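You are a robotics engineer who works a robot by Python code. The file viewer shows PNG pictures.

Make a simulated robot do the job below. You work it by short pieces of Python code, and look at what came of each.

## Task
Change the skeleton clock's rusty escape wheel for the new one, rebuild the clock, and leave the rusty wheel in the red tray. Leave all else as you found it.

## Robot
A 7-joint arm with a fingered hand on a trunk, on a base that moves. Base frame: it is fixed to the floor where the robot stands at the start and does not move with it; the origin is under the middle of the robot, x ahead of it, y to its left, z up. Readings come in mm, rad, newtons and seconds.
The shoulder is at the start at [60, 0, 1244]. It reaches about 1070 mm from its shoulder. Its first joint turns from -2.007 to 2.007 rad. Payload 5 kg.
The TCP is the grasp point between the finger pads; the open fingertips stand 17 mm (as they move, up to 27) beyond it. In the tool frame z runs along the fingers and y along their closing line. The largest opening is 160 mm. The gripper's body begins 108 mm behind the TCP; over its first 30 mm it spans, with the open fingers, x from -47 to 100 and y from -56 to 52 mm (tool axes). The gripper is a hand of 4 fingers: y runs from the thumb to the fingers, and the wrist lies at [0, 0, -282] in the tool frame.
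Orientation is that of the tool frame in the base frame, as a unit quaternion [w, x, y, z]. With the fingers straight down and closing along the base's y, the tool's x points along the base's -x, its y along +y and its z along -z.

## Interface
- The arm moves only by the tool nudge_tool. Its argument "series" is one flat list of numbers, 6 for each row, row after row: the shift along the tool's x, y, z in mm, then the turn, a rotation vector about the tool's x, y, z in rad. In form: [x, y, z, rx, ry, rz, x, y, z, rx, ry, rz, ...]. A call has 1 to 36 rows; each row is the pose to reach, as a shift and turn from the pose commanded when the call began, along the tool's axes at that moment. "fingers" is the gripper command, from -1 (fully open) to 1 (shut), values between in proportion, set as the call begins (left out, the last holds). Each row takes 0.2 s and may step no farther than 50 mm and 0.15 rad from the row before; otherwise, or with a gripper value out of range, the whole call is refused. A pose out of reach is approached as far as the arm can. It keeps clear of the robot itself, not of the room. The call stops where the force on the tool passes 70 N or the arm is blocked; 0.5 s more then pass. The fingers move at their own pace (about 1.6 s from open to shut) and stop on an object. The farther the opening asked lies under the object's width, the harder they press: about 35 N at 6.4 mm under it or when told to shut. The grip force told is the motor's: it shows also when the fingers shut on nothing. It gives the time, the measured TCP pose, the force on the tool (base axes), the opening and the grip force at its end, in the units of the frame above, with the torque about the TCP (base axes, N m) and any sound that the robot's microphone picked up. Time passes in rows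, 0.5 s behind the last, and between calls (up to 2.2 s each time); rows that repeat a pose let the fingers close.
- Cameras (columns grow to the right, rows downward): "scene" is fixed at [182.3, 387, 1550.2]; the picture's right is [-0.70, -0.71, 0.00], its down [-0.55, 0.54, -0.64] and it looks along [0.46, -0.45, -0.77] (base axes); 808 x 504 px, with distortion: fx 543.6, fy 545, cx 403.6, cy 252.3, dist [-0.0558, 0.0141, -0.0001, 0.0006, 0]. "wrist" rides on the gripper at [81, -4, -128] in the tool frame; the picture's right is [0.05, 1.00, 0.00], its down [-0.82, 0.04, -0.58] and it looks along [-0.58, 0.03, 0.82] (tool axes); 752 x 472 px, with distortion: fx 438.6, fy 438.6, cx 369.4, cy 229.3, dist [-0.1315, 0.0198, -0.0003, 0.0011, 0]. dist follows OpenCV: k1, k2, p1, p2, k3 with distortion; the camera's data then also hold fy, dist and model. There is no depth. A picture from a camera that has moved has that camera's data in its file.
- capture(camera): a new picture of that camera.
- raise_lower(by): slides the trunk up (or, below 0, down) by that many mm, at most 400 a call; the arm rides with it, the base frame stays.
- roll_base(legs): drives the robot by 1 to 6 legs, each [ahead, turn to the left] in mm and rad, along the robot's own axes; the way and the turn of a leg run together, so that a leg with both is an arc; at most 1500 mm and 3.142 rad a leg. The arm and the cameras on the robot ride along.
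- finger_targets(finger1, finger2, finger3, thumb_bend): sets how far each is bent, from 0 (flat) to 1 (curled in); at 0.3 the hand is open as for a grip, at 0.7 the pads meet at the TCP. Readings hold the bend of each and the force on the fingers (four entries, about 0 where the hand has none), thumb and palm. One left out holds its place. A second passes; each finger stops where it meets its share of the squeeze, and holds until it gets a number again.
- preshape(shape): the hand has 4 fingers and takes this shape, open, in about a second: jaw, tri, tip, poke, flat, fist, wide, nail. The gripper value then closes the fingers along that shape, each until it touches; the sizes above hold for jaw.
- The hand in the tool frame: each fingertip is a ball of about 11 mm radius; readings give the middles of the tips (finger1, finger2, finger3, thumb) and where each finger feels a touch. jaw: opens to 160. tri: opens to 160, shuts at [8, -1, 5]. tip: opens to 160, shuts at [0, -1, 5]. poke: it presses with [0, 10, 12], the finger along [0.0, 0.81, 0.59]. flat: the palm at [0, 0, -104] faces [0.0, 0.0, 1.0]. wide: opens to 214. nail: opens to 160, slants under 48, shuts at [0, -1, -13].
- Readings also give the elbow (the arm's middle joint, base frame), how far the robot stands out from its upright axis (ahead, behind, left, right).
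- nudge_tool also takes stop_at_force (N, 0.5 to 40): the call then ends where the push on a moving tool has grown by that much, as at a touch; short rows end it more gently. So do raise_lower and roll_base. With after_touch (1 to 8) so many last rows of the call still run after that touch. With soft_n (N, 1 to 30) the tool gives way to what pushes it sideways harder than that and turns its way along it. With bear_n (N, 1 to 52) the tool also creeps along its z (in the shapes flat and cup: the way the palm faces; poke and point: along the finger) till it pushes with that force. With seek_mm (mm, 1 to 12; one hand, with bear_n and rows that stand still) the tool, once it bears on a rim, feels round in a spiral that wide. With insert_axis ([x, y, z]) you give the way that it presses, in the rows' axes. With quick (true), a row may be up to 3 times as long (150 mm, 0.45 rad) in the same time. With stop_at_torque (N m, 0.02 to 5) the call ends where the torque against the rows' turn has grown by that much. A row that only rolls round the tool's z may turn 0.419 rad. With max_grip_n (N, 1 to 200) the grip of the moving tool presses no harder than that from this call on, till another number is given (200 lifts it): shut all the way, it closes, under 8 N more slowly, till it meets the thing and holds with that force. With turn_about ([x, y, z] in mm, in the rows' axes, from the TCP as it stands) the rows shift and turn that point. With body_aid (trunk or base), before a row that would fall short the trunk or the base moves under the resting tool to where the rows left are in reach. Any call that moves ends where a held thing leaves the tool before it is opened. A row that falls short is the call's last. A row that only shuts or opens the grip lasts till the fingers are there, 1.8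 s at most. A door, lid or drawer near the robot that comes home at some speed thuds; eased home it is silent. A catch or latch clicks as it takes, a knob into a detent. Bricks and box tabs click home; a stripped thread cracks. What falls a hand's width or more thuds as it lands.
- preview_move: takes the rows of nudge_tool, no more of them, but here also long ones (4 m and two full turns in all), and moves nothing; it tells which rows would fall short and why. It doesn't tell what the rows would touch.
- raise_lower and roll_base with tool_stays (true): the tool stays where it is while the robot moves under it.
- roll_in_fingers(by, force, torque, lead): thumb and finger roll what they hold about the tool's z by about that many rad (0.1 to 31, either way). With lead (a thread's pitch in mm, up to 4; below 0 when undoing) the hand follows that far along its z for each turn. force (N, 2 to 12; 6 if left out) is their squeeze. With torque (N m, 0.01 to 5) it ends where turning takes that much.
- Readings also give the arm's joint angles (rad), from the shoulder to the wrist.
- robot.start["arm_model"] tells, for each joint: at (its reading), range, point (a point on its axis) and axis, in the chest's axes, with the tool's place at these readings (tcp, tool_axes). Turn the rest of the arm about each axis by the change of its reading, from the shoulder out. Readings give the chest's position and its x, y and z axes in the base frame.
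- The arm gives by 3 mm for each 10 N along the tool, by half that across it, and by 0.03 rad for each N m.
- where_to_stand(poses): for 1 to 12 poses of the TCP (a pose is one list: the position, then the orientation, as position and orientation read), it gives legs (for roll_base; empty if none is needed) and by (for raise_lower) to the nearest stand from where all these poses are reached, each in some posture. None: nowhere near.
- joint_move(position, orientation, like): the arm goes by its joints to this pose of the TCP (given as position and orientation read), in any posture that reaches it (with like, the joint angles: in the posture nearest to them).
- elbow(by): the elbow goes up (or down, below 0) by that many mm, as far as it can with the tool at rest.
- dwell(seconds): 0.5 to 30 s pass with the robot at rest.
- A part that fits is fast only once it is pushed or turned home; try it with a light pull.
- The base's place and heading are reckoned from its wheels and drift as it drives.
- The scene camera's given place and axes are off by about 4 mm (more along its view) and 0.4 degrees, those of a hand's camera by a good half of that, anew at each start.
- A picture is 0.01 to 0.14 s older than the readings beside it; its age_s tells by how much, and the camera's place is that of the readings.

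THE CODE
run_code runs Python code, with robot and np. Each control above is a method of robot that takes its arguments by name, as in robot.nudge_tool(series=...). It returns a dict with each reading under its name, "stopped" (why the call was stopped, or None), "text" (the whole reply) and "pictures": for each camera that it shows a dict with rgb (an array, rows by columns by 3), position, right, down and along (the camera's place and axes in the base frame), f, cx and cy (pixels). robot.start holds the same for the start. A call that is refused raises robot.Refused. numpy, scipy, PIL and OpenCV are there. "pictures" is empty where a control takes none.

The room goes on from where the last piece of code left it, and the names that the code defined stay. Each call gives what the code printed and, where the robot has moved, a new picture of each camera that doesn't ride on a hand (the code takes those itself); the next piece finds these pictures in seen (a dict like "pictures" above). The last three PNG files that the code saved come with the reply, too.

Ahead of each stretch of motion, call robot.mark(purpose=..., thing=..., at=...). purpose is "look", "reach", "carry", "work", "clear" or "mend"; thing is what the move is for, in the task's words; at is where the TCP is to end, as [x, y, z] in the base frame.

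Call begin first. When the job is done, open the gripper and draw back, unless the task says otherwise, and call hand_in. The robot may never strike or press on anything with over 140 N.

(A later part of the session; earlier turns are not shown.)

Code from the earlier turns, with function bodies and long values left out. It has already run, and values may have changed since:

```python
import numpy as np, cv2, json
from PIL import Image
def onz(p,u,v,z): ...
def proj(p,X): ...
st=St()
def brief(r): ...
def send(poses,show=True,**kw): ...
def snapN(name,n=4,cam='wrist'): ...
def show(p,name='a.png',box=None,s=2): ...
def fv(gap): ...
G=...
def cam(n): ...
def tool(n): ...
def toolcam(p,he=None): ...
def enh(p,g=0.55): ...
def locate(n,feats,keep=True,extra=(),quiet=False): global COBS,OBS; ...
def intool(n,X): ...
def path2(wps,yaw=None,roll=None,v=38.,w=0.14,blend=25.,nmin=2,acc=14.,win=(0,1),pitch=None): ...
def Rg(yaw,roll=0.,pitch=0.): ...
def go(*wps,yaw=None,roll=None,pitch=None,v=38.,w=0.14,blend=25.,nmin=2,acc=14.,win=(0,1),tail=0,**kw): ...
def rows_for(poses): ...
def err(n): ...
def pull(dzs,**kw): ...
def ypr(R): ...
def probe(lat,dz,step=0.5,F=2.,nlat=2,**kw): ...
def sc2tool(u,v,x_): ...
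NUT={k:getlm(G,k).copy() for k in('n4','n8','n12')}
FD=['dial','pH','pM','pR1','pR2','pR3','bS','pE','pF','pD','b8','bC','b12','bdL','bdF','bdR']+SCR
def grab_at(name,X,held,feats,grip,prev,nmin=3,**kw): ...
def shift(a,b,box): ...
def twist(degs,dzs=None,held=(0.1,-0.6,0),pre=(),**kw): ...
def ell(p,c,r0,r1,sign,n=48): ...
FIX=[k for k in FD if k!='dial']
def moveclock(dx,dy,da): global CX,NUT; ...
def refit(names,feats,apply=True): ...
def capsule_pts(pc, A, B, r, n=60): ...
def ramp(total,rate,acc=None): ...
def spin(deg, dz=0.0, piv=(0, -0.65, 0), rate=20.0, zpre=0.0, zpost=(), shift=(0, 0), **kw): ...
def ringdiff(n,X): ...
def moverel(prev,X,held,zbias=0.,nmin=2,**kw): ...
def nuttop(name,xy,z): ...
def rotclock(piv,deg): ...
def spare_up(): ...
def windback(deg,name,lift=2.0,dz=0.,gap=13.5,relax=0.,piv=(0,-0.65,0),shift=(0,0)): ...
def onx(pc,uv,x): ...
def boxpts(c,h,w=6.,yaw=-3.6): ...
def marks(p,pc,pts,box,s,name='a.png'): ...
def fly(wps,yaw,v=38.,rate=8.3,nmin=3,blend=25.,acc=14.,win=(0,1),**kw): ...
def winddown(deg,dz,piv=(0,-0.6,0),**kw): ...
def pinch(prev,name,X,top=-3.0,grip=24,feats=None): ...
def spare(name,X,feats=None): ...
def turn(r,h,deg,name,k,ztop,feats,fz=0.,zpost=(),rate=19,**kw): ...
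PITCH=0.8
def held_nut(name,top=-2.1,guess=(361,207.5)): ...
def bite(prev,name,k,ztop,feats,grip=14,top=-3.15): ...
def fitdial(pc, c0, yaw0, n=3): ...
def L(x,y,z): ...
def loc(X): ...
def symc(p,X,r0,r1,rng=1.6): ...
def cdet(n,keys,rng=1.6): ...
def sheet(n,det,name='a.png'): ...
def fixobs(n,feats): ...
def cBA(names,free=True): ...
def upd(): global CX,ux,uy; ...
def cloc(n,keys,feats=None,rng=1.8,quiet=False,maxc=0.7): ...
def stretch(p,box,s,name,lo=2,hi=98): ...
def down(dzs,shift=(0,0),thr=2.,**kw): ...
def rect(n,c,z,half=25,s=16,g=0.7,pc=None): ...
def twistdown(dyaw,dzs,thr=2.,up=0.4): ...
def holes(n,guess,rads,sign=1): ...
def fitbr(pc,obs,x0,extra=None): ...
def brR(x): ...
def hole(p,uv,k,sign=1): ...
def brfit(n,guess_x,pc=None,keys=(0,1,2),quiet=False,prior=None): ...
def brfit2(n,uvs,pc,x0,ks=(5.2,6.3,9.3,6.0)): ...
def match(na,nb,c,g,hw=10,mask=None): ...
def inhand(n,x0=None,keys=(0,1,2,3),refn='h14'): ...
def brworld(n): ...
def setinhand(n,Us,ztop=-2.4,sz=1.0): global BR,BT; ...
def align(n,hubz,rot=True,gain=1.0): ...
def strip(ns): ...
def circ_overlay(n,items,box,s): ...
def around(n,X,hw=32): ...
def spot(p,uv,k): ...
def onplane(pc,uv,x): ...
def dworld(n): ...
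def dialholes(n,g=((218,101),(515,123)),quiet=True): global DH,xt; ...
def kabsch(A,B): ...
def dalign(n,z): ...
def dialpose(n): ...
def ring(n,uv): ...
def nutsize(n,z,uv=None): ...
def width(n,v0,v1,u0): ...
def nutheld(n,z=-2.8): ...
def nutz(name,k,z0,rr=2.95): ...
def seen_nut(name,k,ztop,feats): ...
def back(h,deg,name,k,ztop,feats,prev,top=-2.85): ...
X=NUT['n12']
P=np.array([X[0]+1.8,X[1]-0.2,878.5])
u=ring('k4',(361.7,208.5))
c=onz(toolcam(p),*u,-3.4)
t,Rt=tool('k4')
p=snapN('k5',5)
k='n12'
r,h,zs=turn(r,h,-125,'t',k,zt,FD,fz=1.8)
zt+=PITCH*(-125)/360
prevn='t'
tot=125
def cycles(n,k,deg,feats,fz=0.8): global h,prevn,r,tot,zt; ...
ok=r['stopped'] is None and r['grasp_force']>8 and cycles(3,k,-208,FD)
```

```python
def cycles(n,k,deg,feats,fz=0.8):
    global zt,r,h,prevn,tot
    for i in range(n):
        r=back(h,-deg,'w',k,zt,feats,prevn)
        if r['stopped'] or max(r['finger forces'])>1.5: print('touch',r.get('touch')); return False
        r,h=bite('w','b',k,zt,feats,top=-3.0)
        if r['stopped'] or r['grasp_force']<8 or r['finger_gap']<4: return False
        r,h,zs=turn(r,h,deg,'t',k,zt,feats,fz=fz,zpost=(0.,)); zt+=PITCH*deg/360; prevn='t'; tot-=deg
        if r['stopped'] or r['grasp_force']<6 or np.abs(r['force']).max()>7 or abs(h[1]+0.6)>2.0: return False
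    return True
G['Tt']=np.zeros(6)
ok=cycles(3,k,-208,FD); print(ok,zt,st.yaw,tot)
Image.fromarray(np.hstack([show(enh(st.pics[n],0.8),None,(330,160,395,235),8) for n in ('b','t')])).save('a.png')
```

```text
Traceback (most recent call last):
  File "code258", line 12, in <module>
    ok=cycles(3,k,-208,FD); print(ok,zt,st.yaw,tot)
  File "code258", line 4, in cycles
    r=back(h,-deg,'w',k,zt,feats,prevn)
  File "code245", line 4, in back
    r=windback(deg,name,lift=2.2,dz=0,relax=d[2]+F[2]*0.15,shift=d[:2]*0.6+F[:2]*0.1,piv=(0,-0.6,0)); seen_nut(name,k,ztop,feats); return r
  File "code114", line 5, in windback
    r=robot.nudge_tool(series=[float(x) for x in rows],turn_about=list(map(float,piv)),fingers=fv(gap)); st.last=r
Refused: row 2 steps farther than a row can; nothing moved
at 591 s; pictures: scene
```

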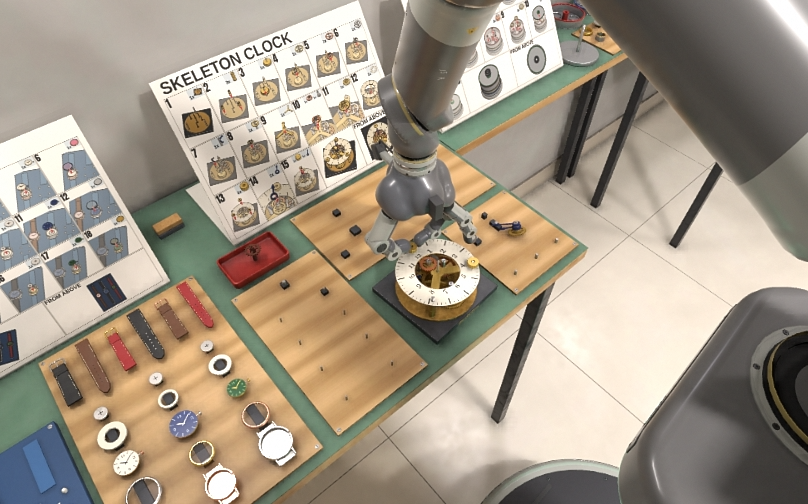

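```python
def windback(deg,name,lift=2.0,dz=0.,gap=13.5,relax=0.,piv=(0,-0.65,0),shift=(0,0)):
    A=ramp(deg,23.,9.); rows=[0,0,-relax,0,0,0]; n=len(A); sh=st.R.T@np.r_[shift,0.]
    for k,a in enumerate(A):
        z=relax+lift*min(1,(k+1)/3)-(lift-dz)*np.clip((k-(n-5))/4,0,1); f=min(1,(k+1)/4); rows+=[sh[0]*f,sh[1]*f,-z,0,0,-np.radians(a)]
    r=robot.nudge_tool(series=[float(x) for x in rows],turn_about=list(map(float,piv)),fingers=fv(gap)); st.last=r
    C=st.p+st.R@np.array(piv,float); st.yaw+=deg; st.R=Rg(st.yaw,st.roll,st.pitch); st.p=C-st.R@np.array(piv,float)+np.r_[shift,relax+dz]
    st.log.append((st.p.copy(),st.R.copy(),{k:v for k,v in r.items() if k!='pictures'})); brief(r)
    snapN(name,n=6); locate(name,FD,keep=False,quiet=True); return r
locate('t',FD,keep=False,quiet=True); G['Tt'][:2]+=(tool('t')[1]@np.array([0,-1.3,0]))[:2]; print(intool('t',np.r_[NUT[k][:2],zt]))
ok=cycles(3,k,-208,FD); print(ok,zt,st.yaw,tot)
Image.fromarray(np.hstack([show(enh(st.pics[n],0.8),None,(330,160,395,235),8) for n in ('b','t')])).save('a.png')
```

```text
[ 0.1  -1.42 -3.06]
t 595.5 stop None | pos [581.6, -25.0, 867.4] cmd [584.32 -25.78 865.46] d [-2.72  0.78  1.94] drot [-3.  4. -3.] | F [-0.3, -0.2, 0.1] T [-0.05, 0.01, -0.01] gap 12.6 gf 0.1 ff [0.0, 0.0, 0.1, 0.1, 0.1, 0.0]
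    joints allow a turn about the tool's z of: [6.283, -1.571]
   w in tool [-0.78 -0.69 -2.66] top seen 869.64 (exp 869.94) off 0.4 q 0.59 err [-2.41 -0.31  1.81]
   bite d [0.62 0.09 0.  ] t 597.0 gap 8.2 gf 13.8 F [-2.28, -1.2, 1.83] touch [None, [-1.2, 8.1, -0.8], None, [0.4, -9.8, -1.4]] None
   b in tool [-0.85 -1.08 -2.35] top seen 869.64 (exp 869.94) off 0.4 q 0.56 err [-3.19 -0.04  2.12]
t 600.0 stop None | pos [583.2, -26.9, 866.6] cmd [586.36 -27.9  865.34] d [-3.16  1.    1.26] drot [ -1.   6. -12.] | F [-5.7, 2.5, -0.1] T [0.0, -0.03, -0.01] gap 7.6 gf 13.7 ff [0.1, 12.3, 0.0, 0.0, 13.1, 0.1]
    touch: [-, [-0.5, 8.1, -1.1], -, [0.1, -10.4, -0.7]] / joints allow a turn about the tool's z of: [2.618, -5.236]
   t in tool [-0.47 -0.92 -2.04] top seen 870.37 (exp 869.47) off -0.2 q 0.94 err [-3.27  0.36  2.09]
t 604.2 stop None | pos [584.1, -26.3, 866.8] cmd [585.53 -26.23 864.52] d [-1.43 -0.07  2.28] drot [-3.  8. -7.] | F [-1.2, -0.1, 0.2] T [0.03, 0.0, 0.01] gap 14.1 gf 0.0 ff [0.0, 0.0, 0.1, 0.0, 0.0, 0.1]
    joints allow a turn about the tool's z of: [6.283, -1.571]
   w in tool [ 0.05  0.08 -3.11] top seen 868.97 (exp 869.47) off 0.4 q 0.59 err [-2.64 -0.4   1.85]
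   bite d [-0.18  0.52  0.  ] t 605.9 gap 8.5 gf 14.1 F [-0.07, 0.43, 0.76] touch [None, [2.5, 9.2, -2.1], None, [-1.9, -9.1, -2.6]] None
   b in tool [ 0.39 -0.24 -2.44] top seen 869.07 (exp 869.47) off 0.4 q 0.56 err [-2.21 -0.52  2.51]
t 608.8 stop None | pos [583.7, -26.0, 866.3] cmd [584.6  -26.14 864.04] d [-0.9   0.14  2.26] drot [ 2.  4. -8.] | F [-2.3, -0.8, 2.4] T [0.02, -0.01, 0.0] gap 8.7 gf 14.2 ff [0.0, 11.6, 0.1, 0.0, 10.8, 0.0]
    touch: [-, [2.3, 8.6, -1.3], -, [-3.0, -8.3, -1.9]] / joints allow a turn about the tool's z of: [2.618, -5.236]
   t in tool [-0.6  -1.72 -2.36] top seen 869.71 (exp 869.01) off 0.6 q 0.24 err [-1.58 -2.21  2.61]
t 612.1 stop None | pos [581.4, -24.3, 865.7] cmd [584.16 -24.32 863.91] d [-2.76  0.02  1.79] drot [-5.  7. -5.] | F [0.0, 0.2, 0.2] T [-0.03, 0.0, 0.05] gap 13.4 gf 0.2 ff [0.1, 0.1, 0.0, 0.1, 0.1, 0.1]
    joints allow a turn about the tool's z of: [6.283, -1.571]
   w in tool [-0.47 -2.14 -3.12] top seen 868.81 (exp 869.01) off 0.2 q 0.60 err [-2.33 -0.29  1.97]
   bite d [ 0.68 -1.09  0.  ] t 613.2 gap 8.5 gf 14.4 F [-1.08, 0.12, 1.68] touch [None, [-1.3, 7.3, -2.1], None, [1.5, -9.7, -1.6]] None
   b in tool [-0.2  -1.6  -3.21] top seen 868.61 (exp 869.01) off 0.4 q 0.54 err [-2.61  0.35  1.88]
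t 616.2 stop None | pos [582.4, -27.5, 866.4] cmd [585.15 -28.5  863.74] d [-2.75  1.    2.66] drot [  3.   6. -16.] | F [-7.6, 1.1, 0.0] T [-0.01, -0.02, 0.03] gap 7.4 gf 14.2 ff [0.0, 12.8, 0.1, 0.1, 12.4, 0.1]
    touch: [-, [-1.0, 6.4, -1.9], -, [0.4, -11.2, -1.4]] / joints allow a turn about the tool's z of: [2.618, -5.236]
   t in tool [ 0.16 -1.47 -2.7 ] top seen 869.45 (exp 868.55) off 0.0 q 0.94 err [-2.81  0.56  2.11]
False 868.5488888888891 -193 1373
at 616 s; pictures: scene, a.png
```

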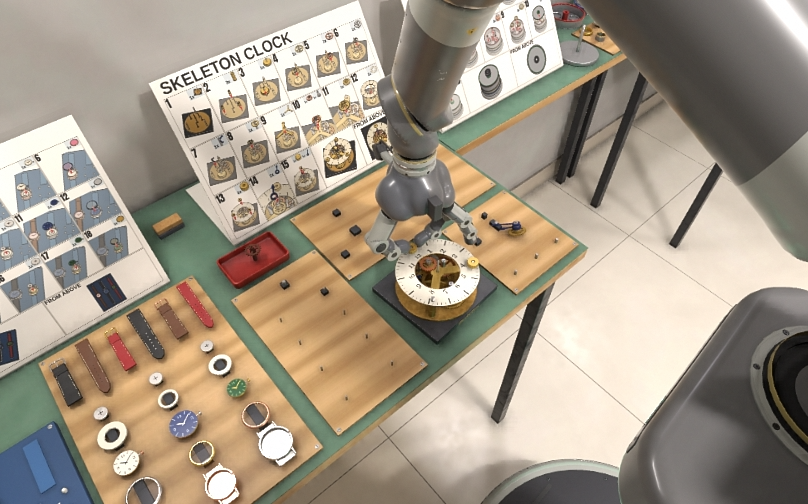

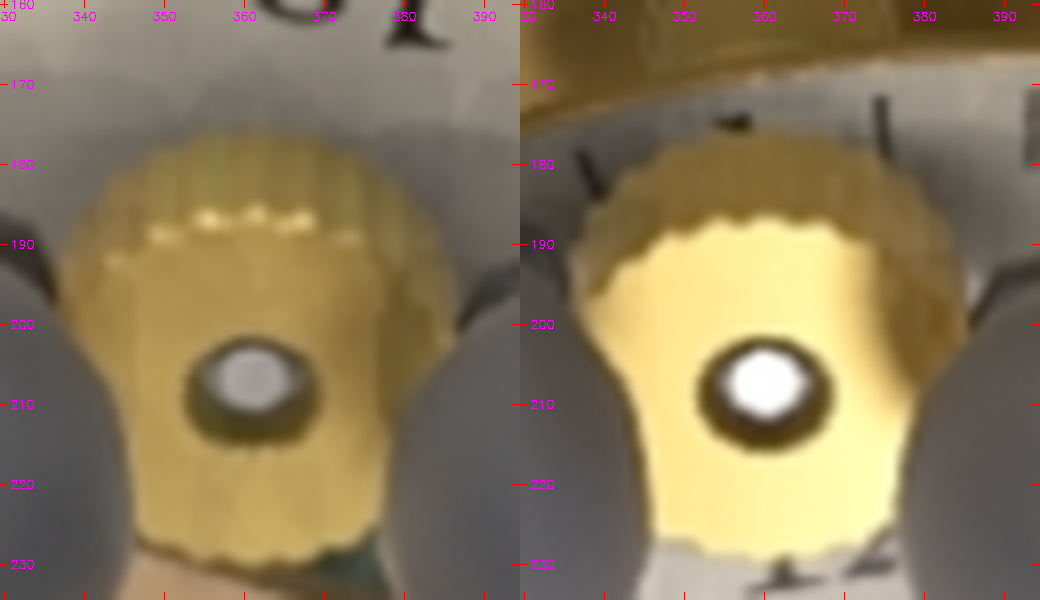

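```python
zt=868.7
r=back(h,208,'w',k,zt,FD,'t')
r,h=bite('w','b',k,zt,FD,top=-3.05)
y0=st.yaw; F=np.array(r.get('mean force',r['force']),float)
r=spin(-208,dz=-0.3,piv=(h[0],h[1],0),rate=11,zpre=(F[2]-1.2)*0.33,shift=F[:2]*0.12+np.array([-0.8,0.2]),stop_at_torque=0.1)
tot+=y0-st.yaw; print('turned',st.yaw-y0,tot,r['stopped'],r['wrist_torque'],r.get('touch'))
```

```text
t 620.4 stop None | pos [581.6, -27.0, 865.4] cmd [584.59 -26.74 863.74] d [-2.99 -0.26  1.66] drot [-7.  9. -5.] | F [-0.4, -0.4, -0.8] T [-0.01, -0.03, -0.02] gap 13.4 gf 0.1 ff [0.1, 0.1, 0.0, 0.0, 0.0, 0.0]
    joints allow a turn about the tool's z of: [6.283, -1.571]
   w in tool [-1.68 -0.27 -3.22] top seen 868.10 (exp 868.70) off 0.4 q 0.61 err [-3.46 -0.    1.75]
   bite d [1.23 0.61 0.  ] t 621.5 gap 7.9 gf 13.9 F [-2.56, 0.26, 1.18] touch [None, [1.5, 8.6, -1.8], None, [-0.7, -8.2, -1.5]] None
   b in tool [-0.18 -0.74 -3.02] top seen 868.20 (exp 868.70) off 0.2 q 0.52 err [-3.36  0.24  1.94]
t 626.3 stop stopped in row 21: the torque grew by the amount asked; the commanded pose is now the measured one | pos [582.9, -28.1, 864.8] cmd [585.15 -27.34 863.44] d [-2.25 -0.76  1.36] drot [ 0.  4. -0.] | F [-0.3, 0.6, -0.7] T [-0.01, 0.02, -0.04] gap 5.8 gf 13.6 ff [0.0, 12.7, 0.0, 0.1, 12.8, 0.1]
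    touch: [-, [-2.8, 7.6, -0.7], -, [0.6, -10.1, -0.8]] / joints allow a turn about the tool's z of: [2.618, -5.236] / stopped in row 21: the torque grew by the amount asked; the commanded pose is now the measured one
turned -205.0982927411493 1578.0982927411492 stopped in row 21: the torque grew by the amount asked; the commanded pose is now the measured one [-0.01, 0.02, -0.04] [None, [-2.8, 7.6, -0.7], None, [0.6, -10.1, -0.8]]
at 626 s; pictures: scene
```

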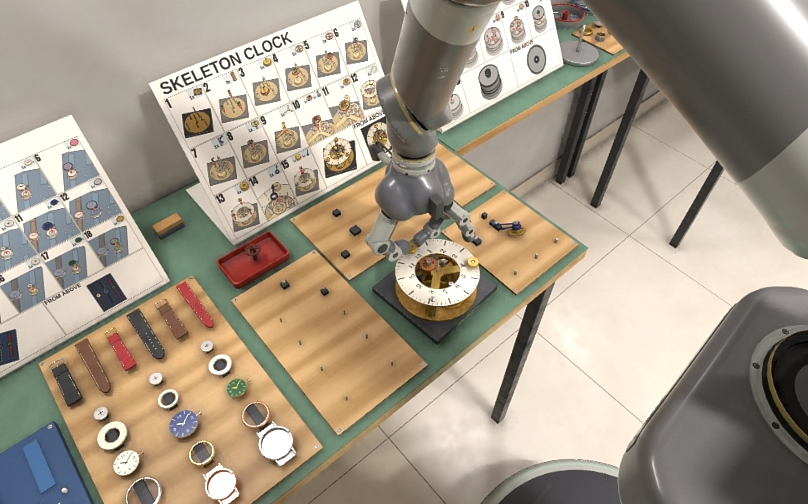

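```python
zt=868.4
snapN('t',4); locate('t',FD,keep=False,quiet=True); print(tool('t')[0],st.p,st.last['position'],ypr(tool('t')[1]),st.yaw)
st.p=np.array(st.last['position'],float)+[0.3,0,0]; st.pics['t']['cmd']=(st.p.copy(),st.R.copy())
r=back(h,44,'w',k,zt,FD,'t')
r,h=bite('w','b',k,zt,FD,top=-3.1)
F=np.array(r.get('mean force',r['force']),float)
r=spin(-14,piv=(h[0],h[1],0),rate=7,zpre=(F[2]-1.5)*0.33,shift=F[:2]*0.12); snapN('s1',3)
```

```text
[583.31 -27.45 866.48] [585.15 -27.34 863.44] [582.9, -28.1, 864.8] [170.09   0.08  -0.17] -190.0982927411493
t 627.8 stop None | pos [584.4, -27.4, 864.8] cmd [583.26 -27.76 863.77] d [1.14 0.36 1.03] drot [ 1.  4. -1.] | F [0.2, 0.6, -1.0] T [0.0, -0.03, -0.02] gap 13.8 gf 0.1 ff [0.1, 0.0, 0.0, 0.1, 0.0, 0.0]
    joints allow a turn about the tool's z of: [3.316, -4.363]
   w in tool [-0.05 -1.35 -2.76] top seen 869.00 (exp 868.40) off -0.4 q 0.87 err [0.38 0.13 1.87]
   bite d [-0.37  0.47  0.  ] t 629.3 gap 8.9 gf 13.9 F [0.65, -0.35, -0.11] touch [None, [-1.6, 7.9, -1.3], None, [1.3, -9.2, -1.6]] None
   b in tool [-0.18 -0.37 -2.89] top seen 869.00 (exp 868.40) off -0.4 q 0.81 err [0.3  0.54 1.74]
t 630.6 stop None | pos [582.4, -27.2, 864.8] cmd [582.91 -27.41 863.23] d [-0.51  0.21  1.57] drot [5. 7. 0.] | F [0.3, 0.3, 1.5] T [0.01, 0.0, 0.12] gap 8.8 gf 14.0 ff [0.1, 13.1, 0.1, 0.0, 13.0, 0.0]
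    touch: [-, [0.9, 8.3, -1.3], -, [-0.2, -9.9, -1.2]] / joints allow a turn about the tool's z of: [3.142, -4.712]
at 631 s; pictures: scene
```

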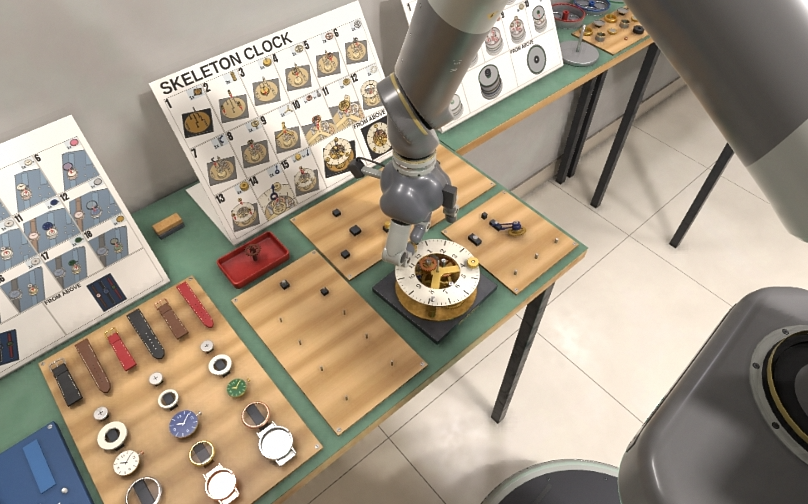

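```python
y0=st.yaw
r=spin(-22,piv=(h[0],h[1],0),rate=5,stop_at_torque=0.07); snapN('s2',3); print(st.yaw-y0,r['stopped'])
Image.fromarray(np.hstack([show(enh(st.pics[n],0.8),None,(330,160,395,235),7) for n in ('b','s1','s2')])).save('a.png')
```

```text
t 632.2 stop None | pos [582.6, -27.2, 864.7] cmd [582.78 -27.5  863.23] d [-0.18  0.3   1.47] drot [ 2.  6. -1.] | F [0.5, -0.2, 0.0] T [0.01, -0.01, 0.16] gap 7.8 gf 14.0 ff [0.1, 11.3, 0.0, 0.0, 11.1, 0.0]
    touch: [-, [-2.0, 6.9, -2.0], -, [1.1, -8.9, -1.9]] / joints allow a turn about the tool's z of: [2.793, -5.061]
-22.0 None
at 632 s; pictures: scene, a.png
```

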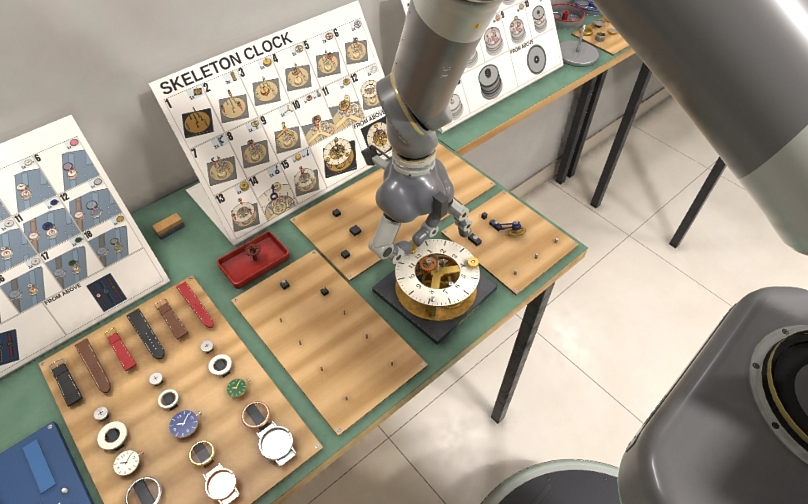

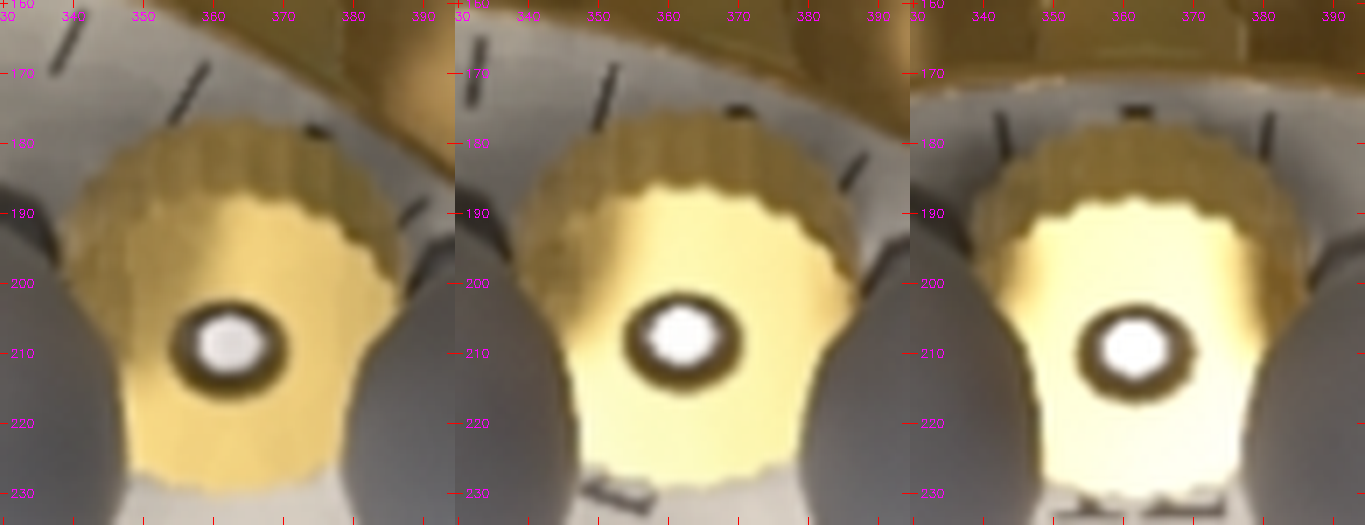

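```python
r=pull([0.8,1.3,1.4,1.4]); snapN('k9',4); seen_nut('k9',k,868.45,FD)
if r['force'][2]<-1.5 and r['grasp_force']>8:
    robot.mark(purpose='clear',thing='a dial nut',at=[583.,-27.,885.])
    r=pull([-0.5,0,6,16],fingers=fv(14.5))
    snapN('k10',4); locate('k10',FD,keep=False)
    robot.mark(purpose='reach',thing='a dial nut',at=[670.,-211.5,819.5])
    r=go(st.p+[6,-10,22],np.array([660,-185,890.]),np.array([673.0,-210.8,856.]),np.array([673.0,-210.8,835.]),yaw=-35,win=(0.05,0.9),tail=1)
    p=snapN('l1',5); locate('l1',[f for f in FIX if f!='bdF'],keep=False); show(enh(p,0.8),'a.png',None,1.6)
```

```text
t 633.1 stop None | pos [582.6, -27.3, 864.8] cmd [582.78 -27.5  864.63] d [-0.18  0.2   0.17] drot [0. 6. 1.] | F [1.6, 1.3, -0.9] T [0.0, 0.0, 0.1] gap 7.4 gf 13.9 ff [0.0, 10.3, 0.1, 0.0, 11.8, 0.0]
    touch: [-, [-2.0, 7.3, -2.3], -, [2.0, -9.0, -1.5]] / joints allow a turn about the tool's z of: [2.793, -5.061]
   k9 in tool [-0.08 -0.78 -2.79] top seen 869.35 (exp 868.45) off -0.4 q 0.96 err [0.11 0.18 1.02]
at 633 s; pictures: scene
```

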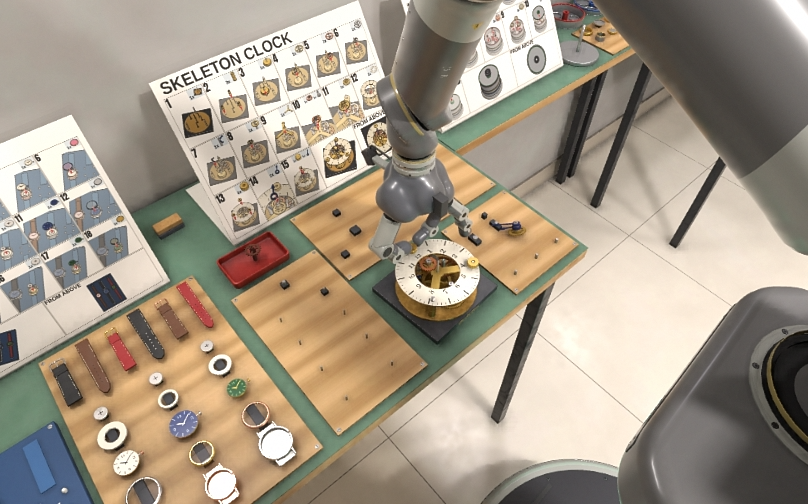

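```python
r=pull([0.7,1.2,1.3])
if r['force'][2]<-1.5 and r['grasp_force']>8:
    robot.mark(purpose='clear',thing='a dial nut',at=[583.,-27.,885.])
    r=pull([-0.8,0,6,16],fingers=fv(14.5))
    snapN('k10',4); locate('k10',FD,keep=False)
    robot.mark(purpose='reach',thing='a dial nut',at=[670.,-211.5,819.5])
    e=err('k10'); print('err',e)
    r=go(st.p+[6,-10,22],np.array([660,-185,890.]),np.array([671.5,-211.2,856.]),np.array([671.5,-211.2,835.]),yaw=-35,win=(0.05,0.9),tail=1)
    p=snapN('l1',5); locate('l1',[f for f in FIX if f!='bdF'],keep=False); show(enh(p,0.8),'a.png',None,1.6)
```

```text
t 633.8 stop None | pos [582.5, -27.3, 865.0] cmd [582.78 -27.5  865.93] d [-0.28  0.2  -0.93] drot [0. 6. 1.] | F [1.9, -0.8, -1.6] T [-0.05, -0.01, 0.15] gap 7.2 gf 13.4 ff [0.0, 10.2, 0.1, 0.0, 9.5, 0.1]
    touch: [-, [-2.1, 7.8, -2.3], -, [2.4, -9.0, -1.2]] / joints allow a turn about the tool's z of: [2.793, -5.061]
t 635.6 stop None | pos [582.7, -27.8, 884.3] cmd [582.78 -27.5  881.93] d [-0.08 -0.3   2.37] drot [ 2.  4. -5.] | F [-0.6, 0.1, -0.4] T [0.0, -0.02, -0.02] gap 14.8 gf 0.0 ff [0.1, 0.1, 0.0, 0.0, 0.1, 0.1]
    joints allow a turn about the tool's z of: [2.793, -5.061]
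k10 tool [582.86 -27.41 882.61] -cmd [0.08 0.09 0.68] rot [-0.72  0.82 -1.6 ] sd [0.06 0.07 0.12] | used {'t1': 0.6, 't5': 0.0, 't6': 0.2, 't7': 0.1, 't11': 0.1, 'pH': 0.3, 'pM': 0.3, 'sRFL': 0.6, 'sRBL': 0.3, 'bS': 0.4, 'dial_i': 0.4, 'dial_o': 0.3} bad ['pR2']
err [0.08 0.09 0.68]
t 640.9 stop None | pos [671.0, -211.7, 833.7] cmd [ 671.5 -211.2  835. ] d [-0.5 -0.5 -1.3] drot [-2.  7. -7.] | F [-0.8, 0.1, -0.2] T [0.02, 0.04, -0.03] gap 14.8 gf 0.1 ff [0.0, 0.0, 0.0, 0.0, 0.1, 0.1]
    joints allow a turn about the tool's z of: [5.411, -1.92]
l1 tool [ 670.61 -212.07  835.35] -cmd [-0.89 -0.87  0.35] rot [-3.26  8.37 -4.26] sd [0.16 0.23 0.26] | used {'sRBR': 0.1, 'sBFR': 0.4, 'bdR': 0.7} bad []
at 641 s; pictures: scene, a.png
```

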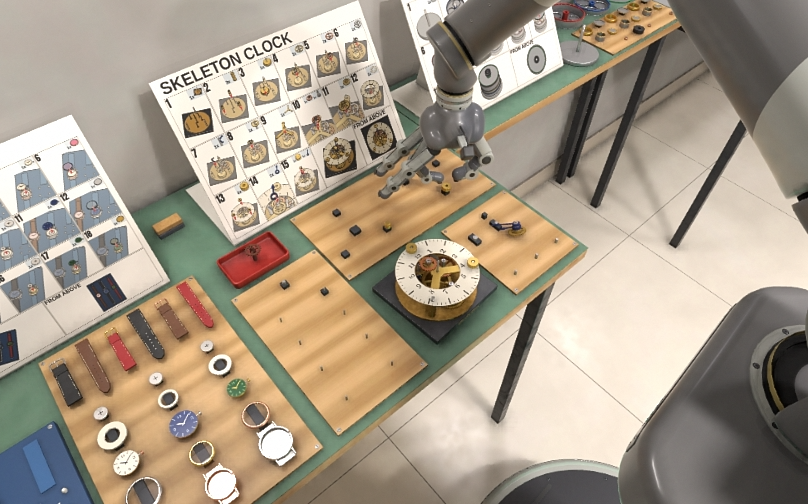

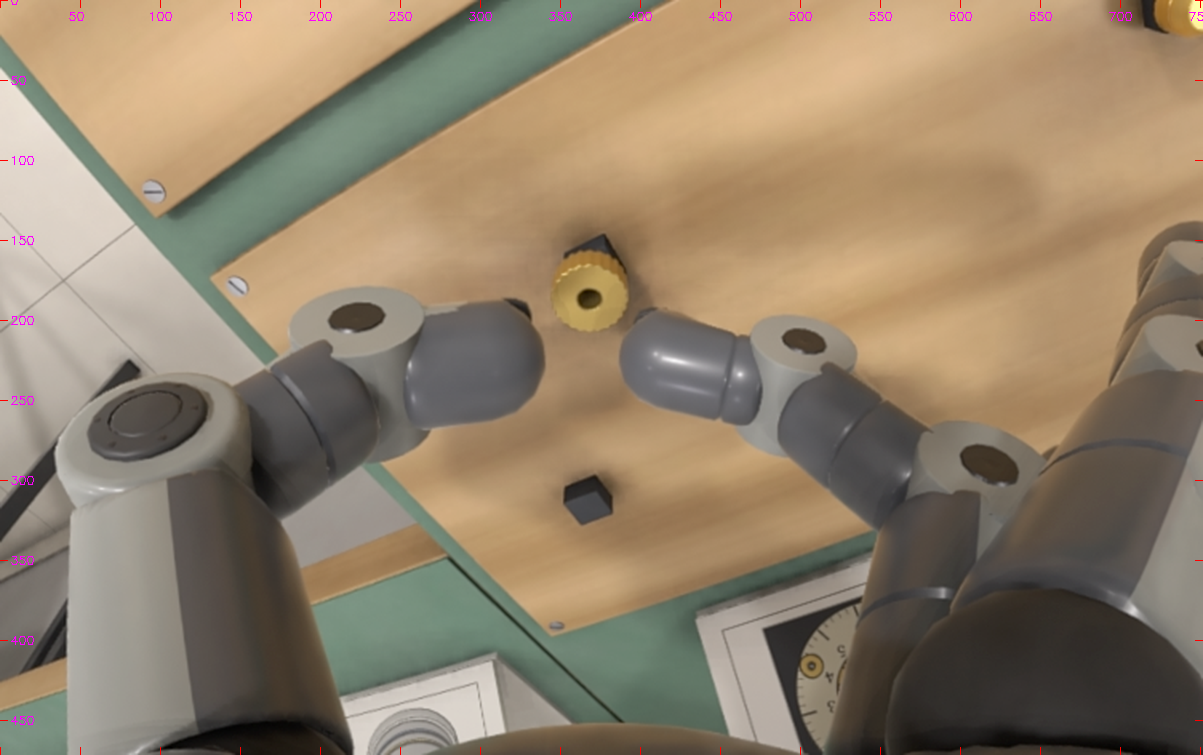

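```python
u=ring('l1',(368.3,186.3)); XC=onz(cam('l1'),*u,823.05); XC[2]=822.65; print(XC)
r=moverel('l1',XC,[0,-0.7,-2.9],nmin=3,tail=1)
p=snapN('l2',5); locate('l2',['sRBR','sBFR','sBBR','bdR'],keep=False)
u2=ring('l2',proj(cam('l2'),XC+[0,0,.4])); XC2=onz(cam('l2'),*u2,823.05); XC2[2]=822.65; print(u2,XC2,intool('l2',XC2))
```

```text
[ 671.09 -211.2   822.65]
t 641.9 stop None | pos [673.6, -210.2, 820.2] cmd [ 672.36 -209.76  819.39] d [ 1.24 -0.44  0.81] drot [-3.  9. -7.] | F [-0.8, 0.1, 0.4] T [0.01, 0.01, 0.03] gap 14.8 gf 0.0 ff [0.0, 0.1, 0.0, 0.0, 0.0, 0.0]
    joints allow a turn about the tool's z of: [5.411, -1.92]
l2 tool [ 672.48 -209.81  820.48] -cmd [ 0.12 -0.05  1.09] rot [-2.85  6.49 -7.54] sd [0.15 0.22 0.28] | used {'sRBR': 0.2, 'sBFR': 0.3, 'sBBR': 0.4} bad ['bdR']
[359.94 208.07] [ 671.76 -211.32  822.65] [-0.28 -1.66 -2.16]
at 642 s; pictures: scene
```

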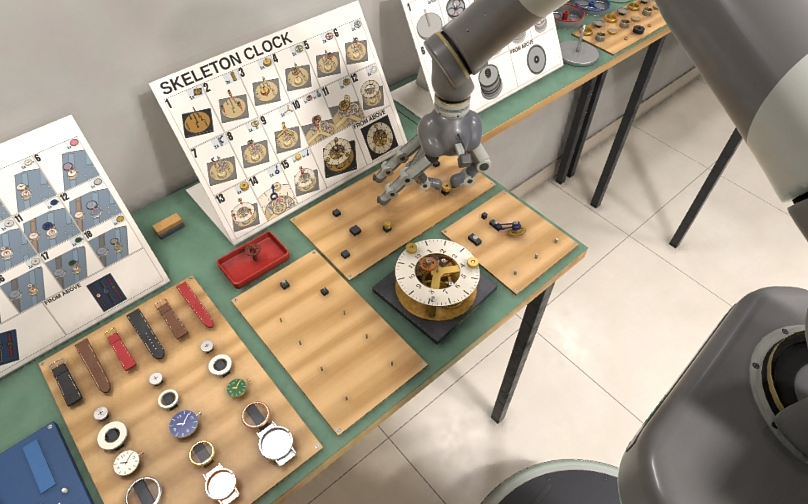

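```python
d=st.R@np.array([0.0,-0.8,0]); d[2]=-0.65
r=send([(st.p+d,st.R)]*3,fingers=1,max_grip_n=14); print(r['fingertips'])
p=snapN('l3',4); show(enh(p,0.8),'a.png',(290,150,440,300),6)
```

```text
t 643.0 stop None | pos [670.0, -209.7, 819.5] cmd [ 671.91 -210.42  818.74] d [-1.91  0.72  0.76] drot [-0.  6. -7.] | F [0.5, 0.6, 2.3] T [-0.04, -0.01, -0.01] gap 8.7 gf 14.0 ff [0.0, 11.9, 0.0, 0.0, 11.4, 0.0]
    mean force: [0.39, 0.28, 2.1] / touch: [-, [2.2, 6.7, -2.5], -, [-1.5, -10.1, -2.5]] / joints allow a turn about the tool's z of: [5.411, -1.92]
[[29.6, 115.9, -7.9], [0.4, 14.3, -11.7], [-28.9, 115.5, -8.0], [-0.3, -19.1, -14.3]]
at 643 s; pictures: scene, a.png
```

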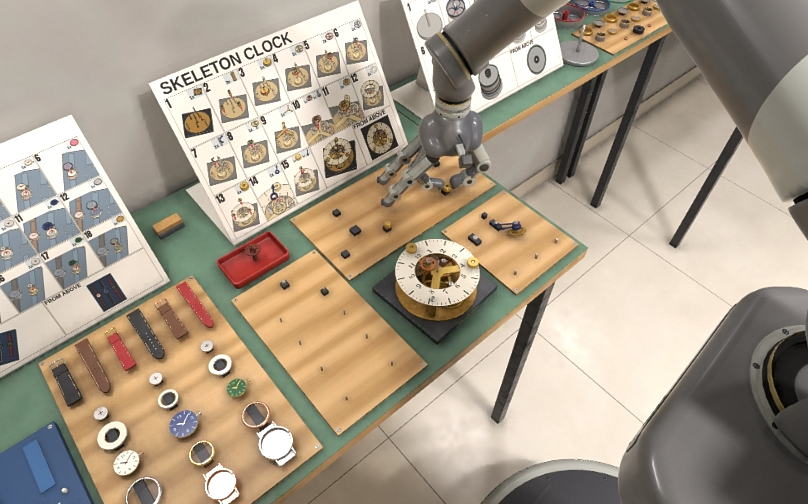

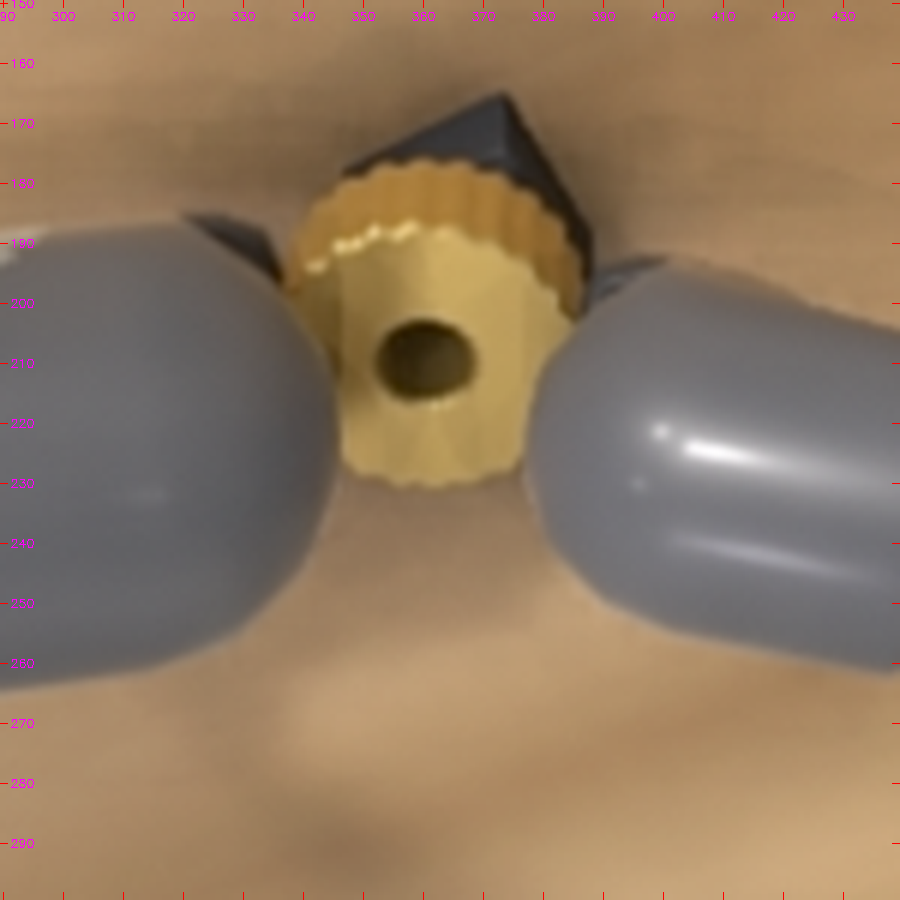

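```python
robot.mark(purpose='carry',thing='a dial nut',at=[490.6,18.9,868.8])
k='n8'; X=NUT[k]; P=np.array([X[0]+0.6,X[1]-0.3,879.0])
wps=(st.p+[0,0,25],np.array([640,-170,900.]),np.array([510,-5,916.]),P+[0,0,16],P)
pp,_,_,_=path2(wps,109,0,34,0.14,25.,2,10.,(0.08,0.88),0)
pv=robot.preview_move(series=rows_for(pp)); print(len(pp),pv['text'][:600])
```

```text
26 every row is in reach
fingertips at the last pose, as now bent (base frame): [[391.0, -47.0, 890.0], [478.0, 15.0, 893.0], [372.0, 10.0, 890.0], [509.0, 25.0, 895.0]]
at 643 s; pictures: scene
```

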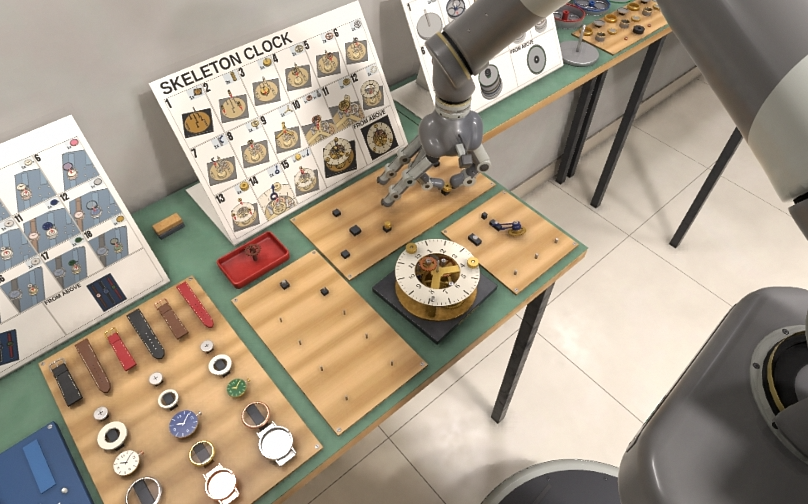

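```python
def clearance(pp,pts=((30,96,4),(-30,96,4),(30,110,-3),(-30,110,-3),(0,0,8),(0,-40,-15),(0,35,-15))):
    m=1e9
    obs=[(L(0,0,0)[:2],883.5,2),(NUT['n4'][:2],868.5,9),(NUT['n12'][:2],868.5,9),(L(0,0,0)[:2],858,68)]
    for (p0,R0_),(p1,R1_) in zip(pp[:-1],pp[1:]):
        for f in np.linspace(0,1,5):
            for q in pts:
                Xq=(1-f)*(p0+R0_@np.array(q,float))+f*(p1+R1_@np.array(q,float))
                for xy,z,rr in obs:
                    dd=np.hypot(max(0,np.linalg.norm(Xq[:2]-xy)-rr),max(0,Xq[2]-z))-(13 if q!=(0,0,8) else 0)
                    if dd<m: m,w=dd,(q,Xq,z)
    return m,w
m,w=clearance(pp); print(m,w)
if m>4:
    r=go(*wps,yaw=109,v=34,acc=10,win=(0.08,0.88),tail=1)
    p=snapN('l4',5); locate('l4',FD,keep=False); show(enh(p,0.8),'a.png',None,1.6)
    u=ring('l4',(360.5,209.3)); c=onz(toolcam(p),*u,-3.4); c[2]=-3.0; t,Rt=tool('l4'); print(u,c,'nut top - stud',t+Rt@c-X)
```

```text
13.0 ((0, 0, 8), array([491.21,  18.58, 871.  ]), 858)
t 648.6 stop None | pos [491.3, 20.2, 881.4] cmd [491.21  18.58 879.  ] d [0.09 1.62 2.4 ] drot [ 0.  7. -1.] | F [-0.3, 1.0, 0.6] T [-0.01, 0.03, -0.02] gap 6.4 gf 13.7 ff [0.0, 10.9, 0.0, 0.0, 10.9, 0.1]
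    touch: [-, [1.7, 7.6, -0.7], -, [-2.4, -9.5, -1.2]] / joints allow a turn about the tool's z of: [6.283, -0.349]
l4 tool [490.97  19.06 881.58] -cmd [-0.24  0.48  2.58] rot [-3.64  6.97 -2.91] sd [0.05 0.06 0.09] | used {'t6': 0.1, 't7': 0.1, 't9': 1.1, 't10': 0.4, 't11': 0.5, 'pF': 0.8, 'sBFL': 0.9, 'sLFL': 0.3, 'dial_i': 0.2, 'dial_o': 0.3} bad []
[362.72 208.26] [ 0.23 -0.7  -3.  ] nut top - stud [ 1.11  0.2  16.8 ]
at 649 s; pictures: scene, a.png
```

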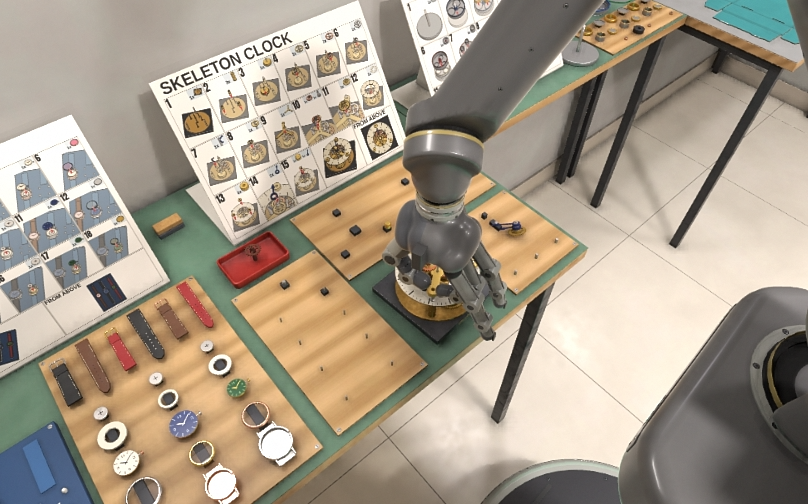

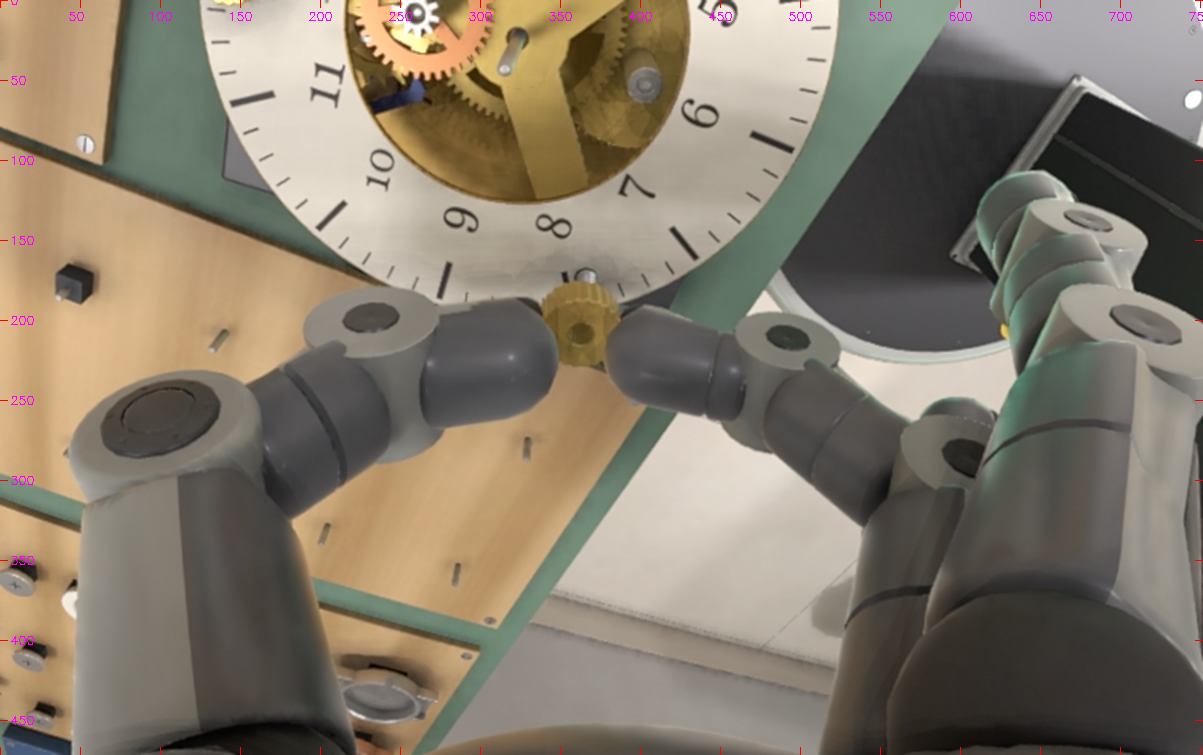

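```python
r=down([-1.5,-3.3,-4.8,-6,-7.4,-9,-10.6,-11.8,-12.7,-13.4,-14,-14.5],shift=(-1.0,-0.45),thr=2.8)
p=snapN('l5',5); h,zs=seen_nut('l5',k,871.6,FD)
Image.fromarray(np.hstack([show(enh(st.pics[n],0.8),None,(330,160,395,235),8) for n in ('l4','l5')])).save('a.png')
```

```text
t 650.3 stop stopped in row 6: the force on the tool changed by as much as was asked; the commanded pose now lies on the row's line, as far along as the tool got | pos [489.8, 19.4, 874.8] cmd [490.21  18.13 864.5 ] d [-0.41  1.27 10.3 ] drot [ 0.  7. -1.] | F [-0.6, -1.5, 1.2] T [0.01, 0.0, -0.03] gap 6.8 gf 13.5 ff [0.1, 13.1, 0.1, 0.0, 12.0, 0.1]
    touch: [-, [1.8, 7.7, -1.0], -, [-1.9, -10.6, -2.0]] / joints allow a turn about the tool's z of: [6.283, -0.349] / stopped in row 6: the force on the tool changed by as much as was asked; the commanded pose now lies on the row's line, as far along as the tool got
stopped between -7.4 -9 st.p [490.21  18.13 870.8 ]
   l5 in tool [ 0.19 -0.83  3.5 ] top seen 873.80 (exp 871.60) off -0.4 q 0.05 err [-0.42  0.68  4.31]
at 650 s; pictures: scene, a.png
```

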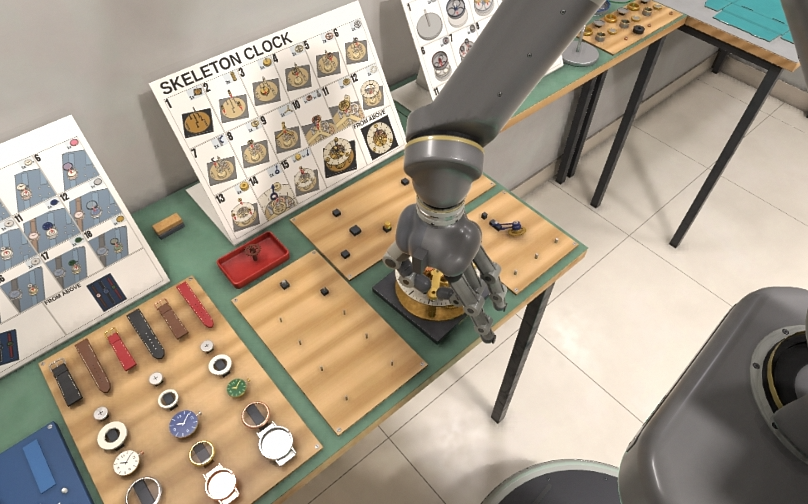

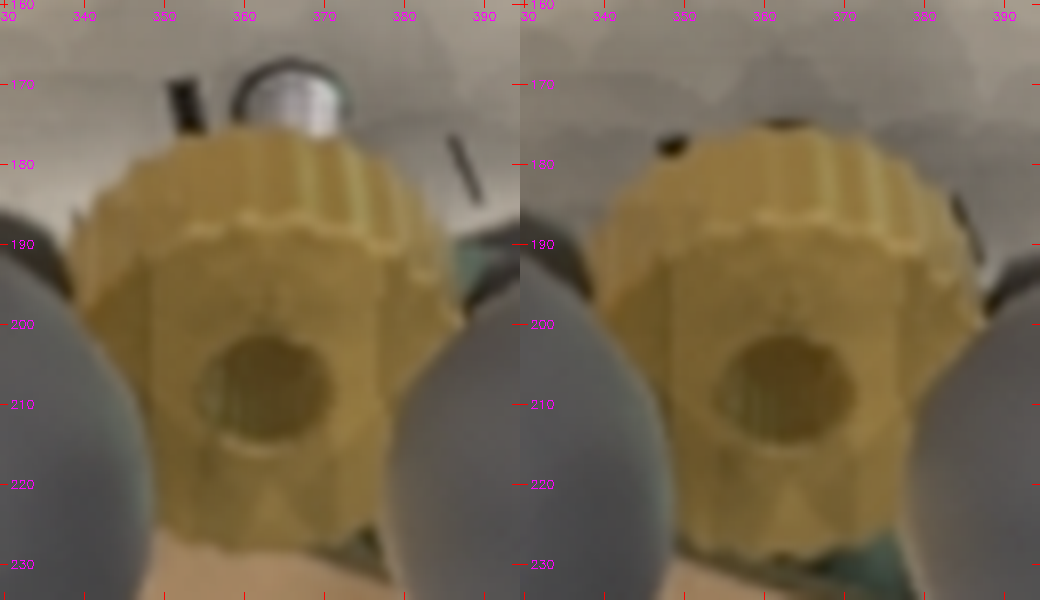

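```python
st.p[2]=872.6
r=down([0,-0.8,-1.8,-3,-4.3,-5.3,-6.1,-6.8,-7.4,-8],shift=(0.05,-0.6),thr=3.0)
p=snapN('l6',5); h,zs=seen_nut('l6',k,871.6,FD)
Image.fromarray(np.hstack([show(enh(st.pics[n],0.8),None,(330,160,395,235),8) for n in ('l5','l6')])).save('a.png')
```

```text
t 652.4 stop stopped in row 8: the force on the tool changed by as much as was asked; the commanded pose now lies on the row's line, as far along as the tool got | pos [489.4, 19.3, 869.2] cmd [490.26  17.53 864.6 ] d [-0.86  1.77  4.6 ] drot [ 0.  7. -1.] | F [-0.7, -0.1, 0.0] T [-0.02, 0.0, -0.04] gap 7.5 gf 13.8 ff [0.1, 12.1, 0.1, 0.1, 11.2, 0.0]
    touch: [-, [-1.1, 7.8, -1.5], -, [0.3, -9.7, -2.2]] / joints allow a turn about the tool's z of: [6.283, -0.349] / stopped in row 8: the force on the tool changed by as much as was asked; the commanded pose now lies on the row's line, as far along as the tool got
stopped between -6.1 -6.8 st.p [490.26  17.53 866.15]
   l6 in tool [-0.02 -0.93 -2.64] top seen 871.90 (exp 871.60) off 0.2 q 0.24 err [-0.54  1.02  2.82]
at 652 s; pictures: scene, a.png
```

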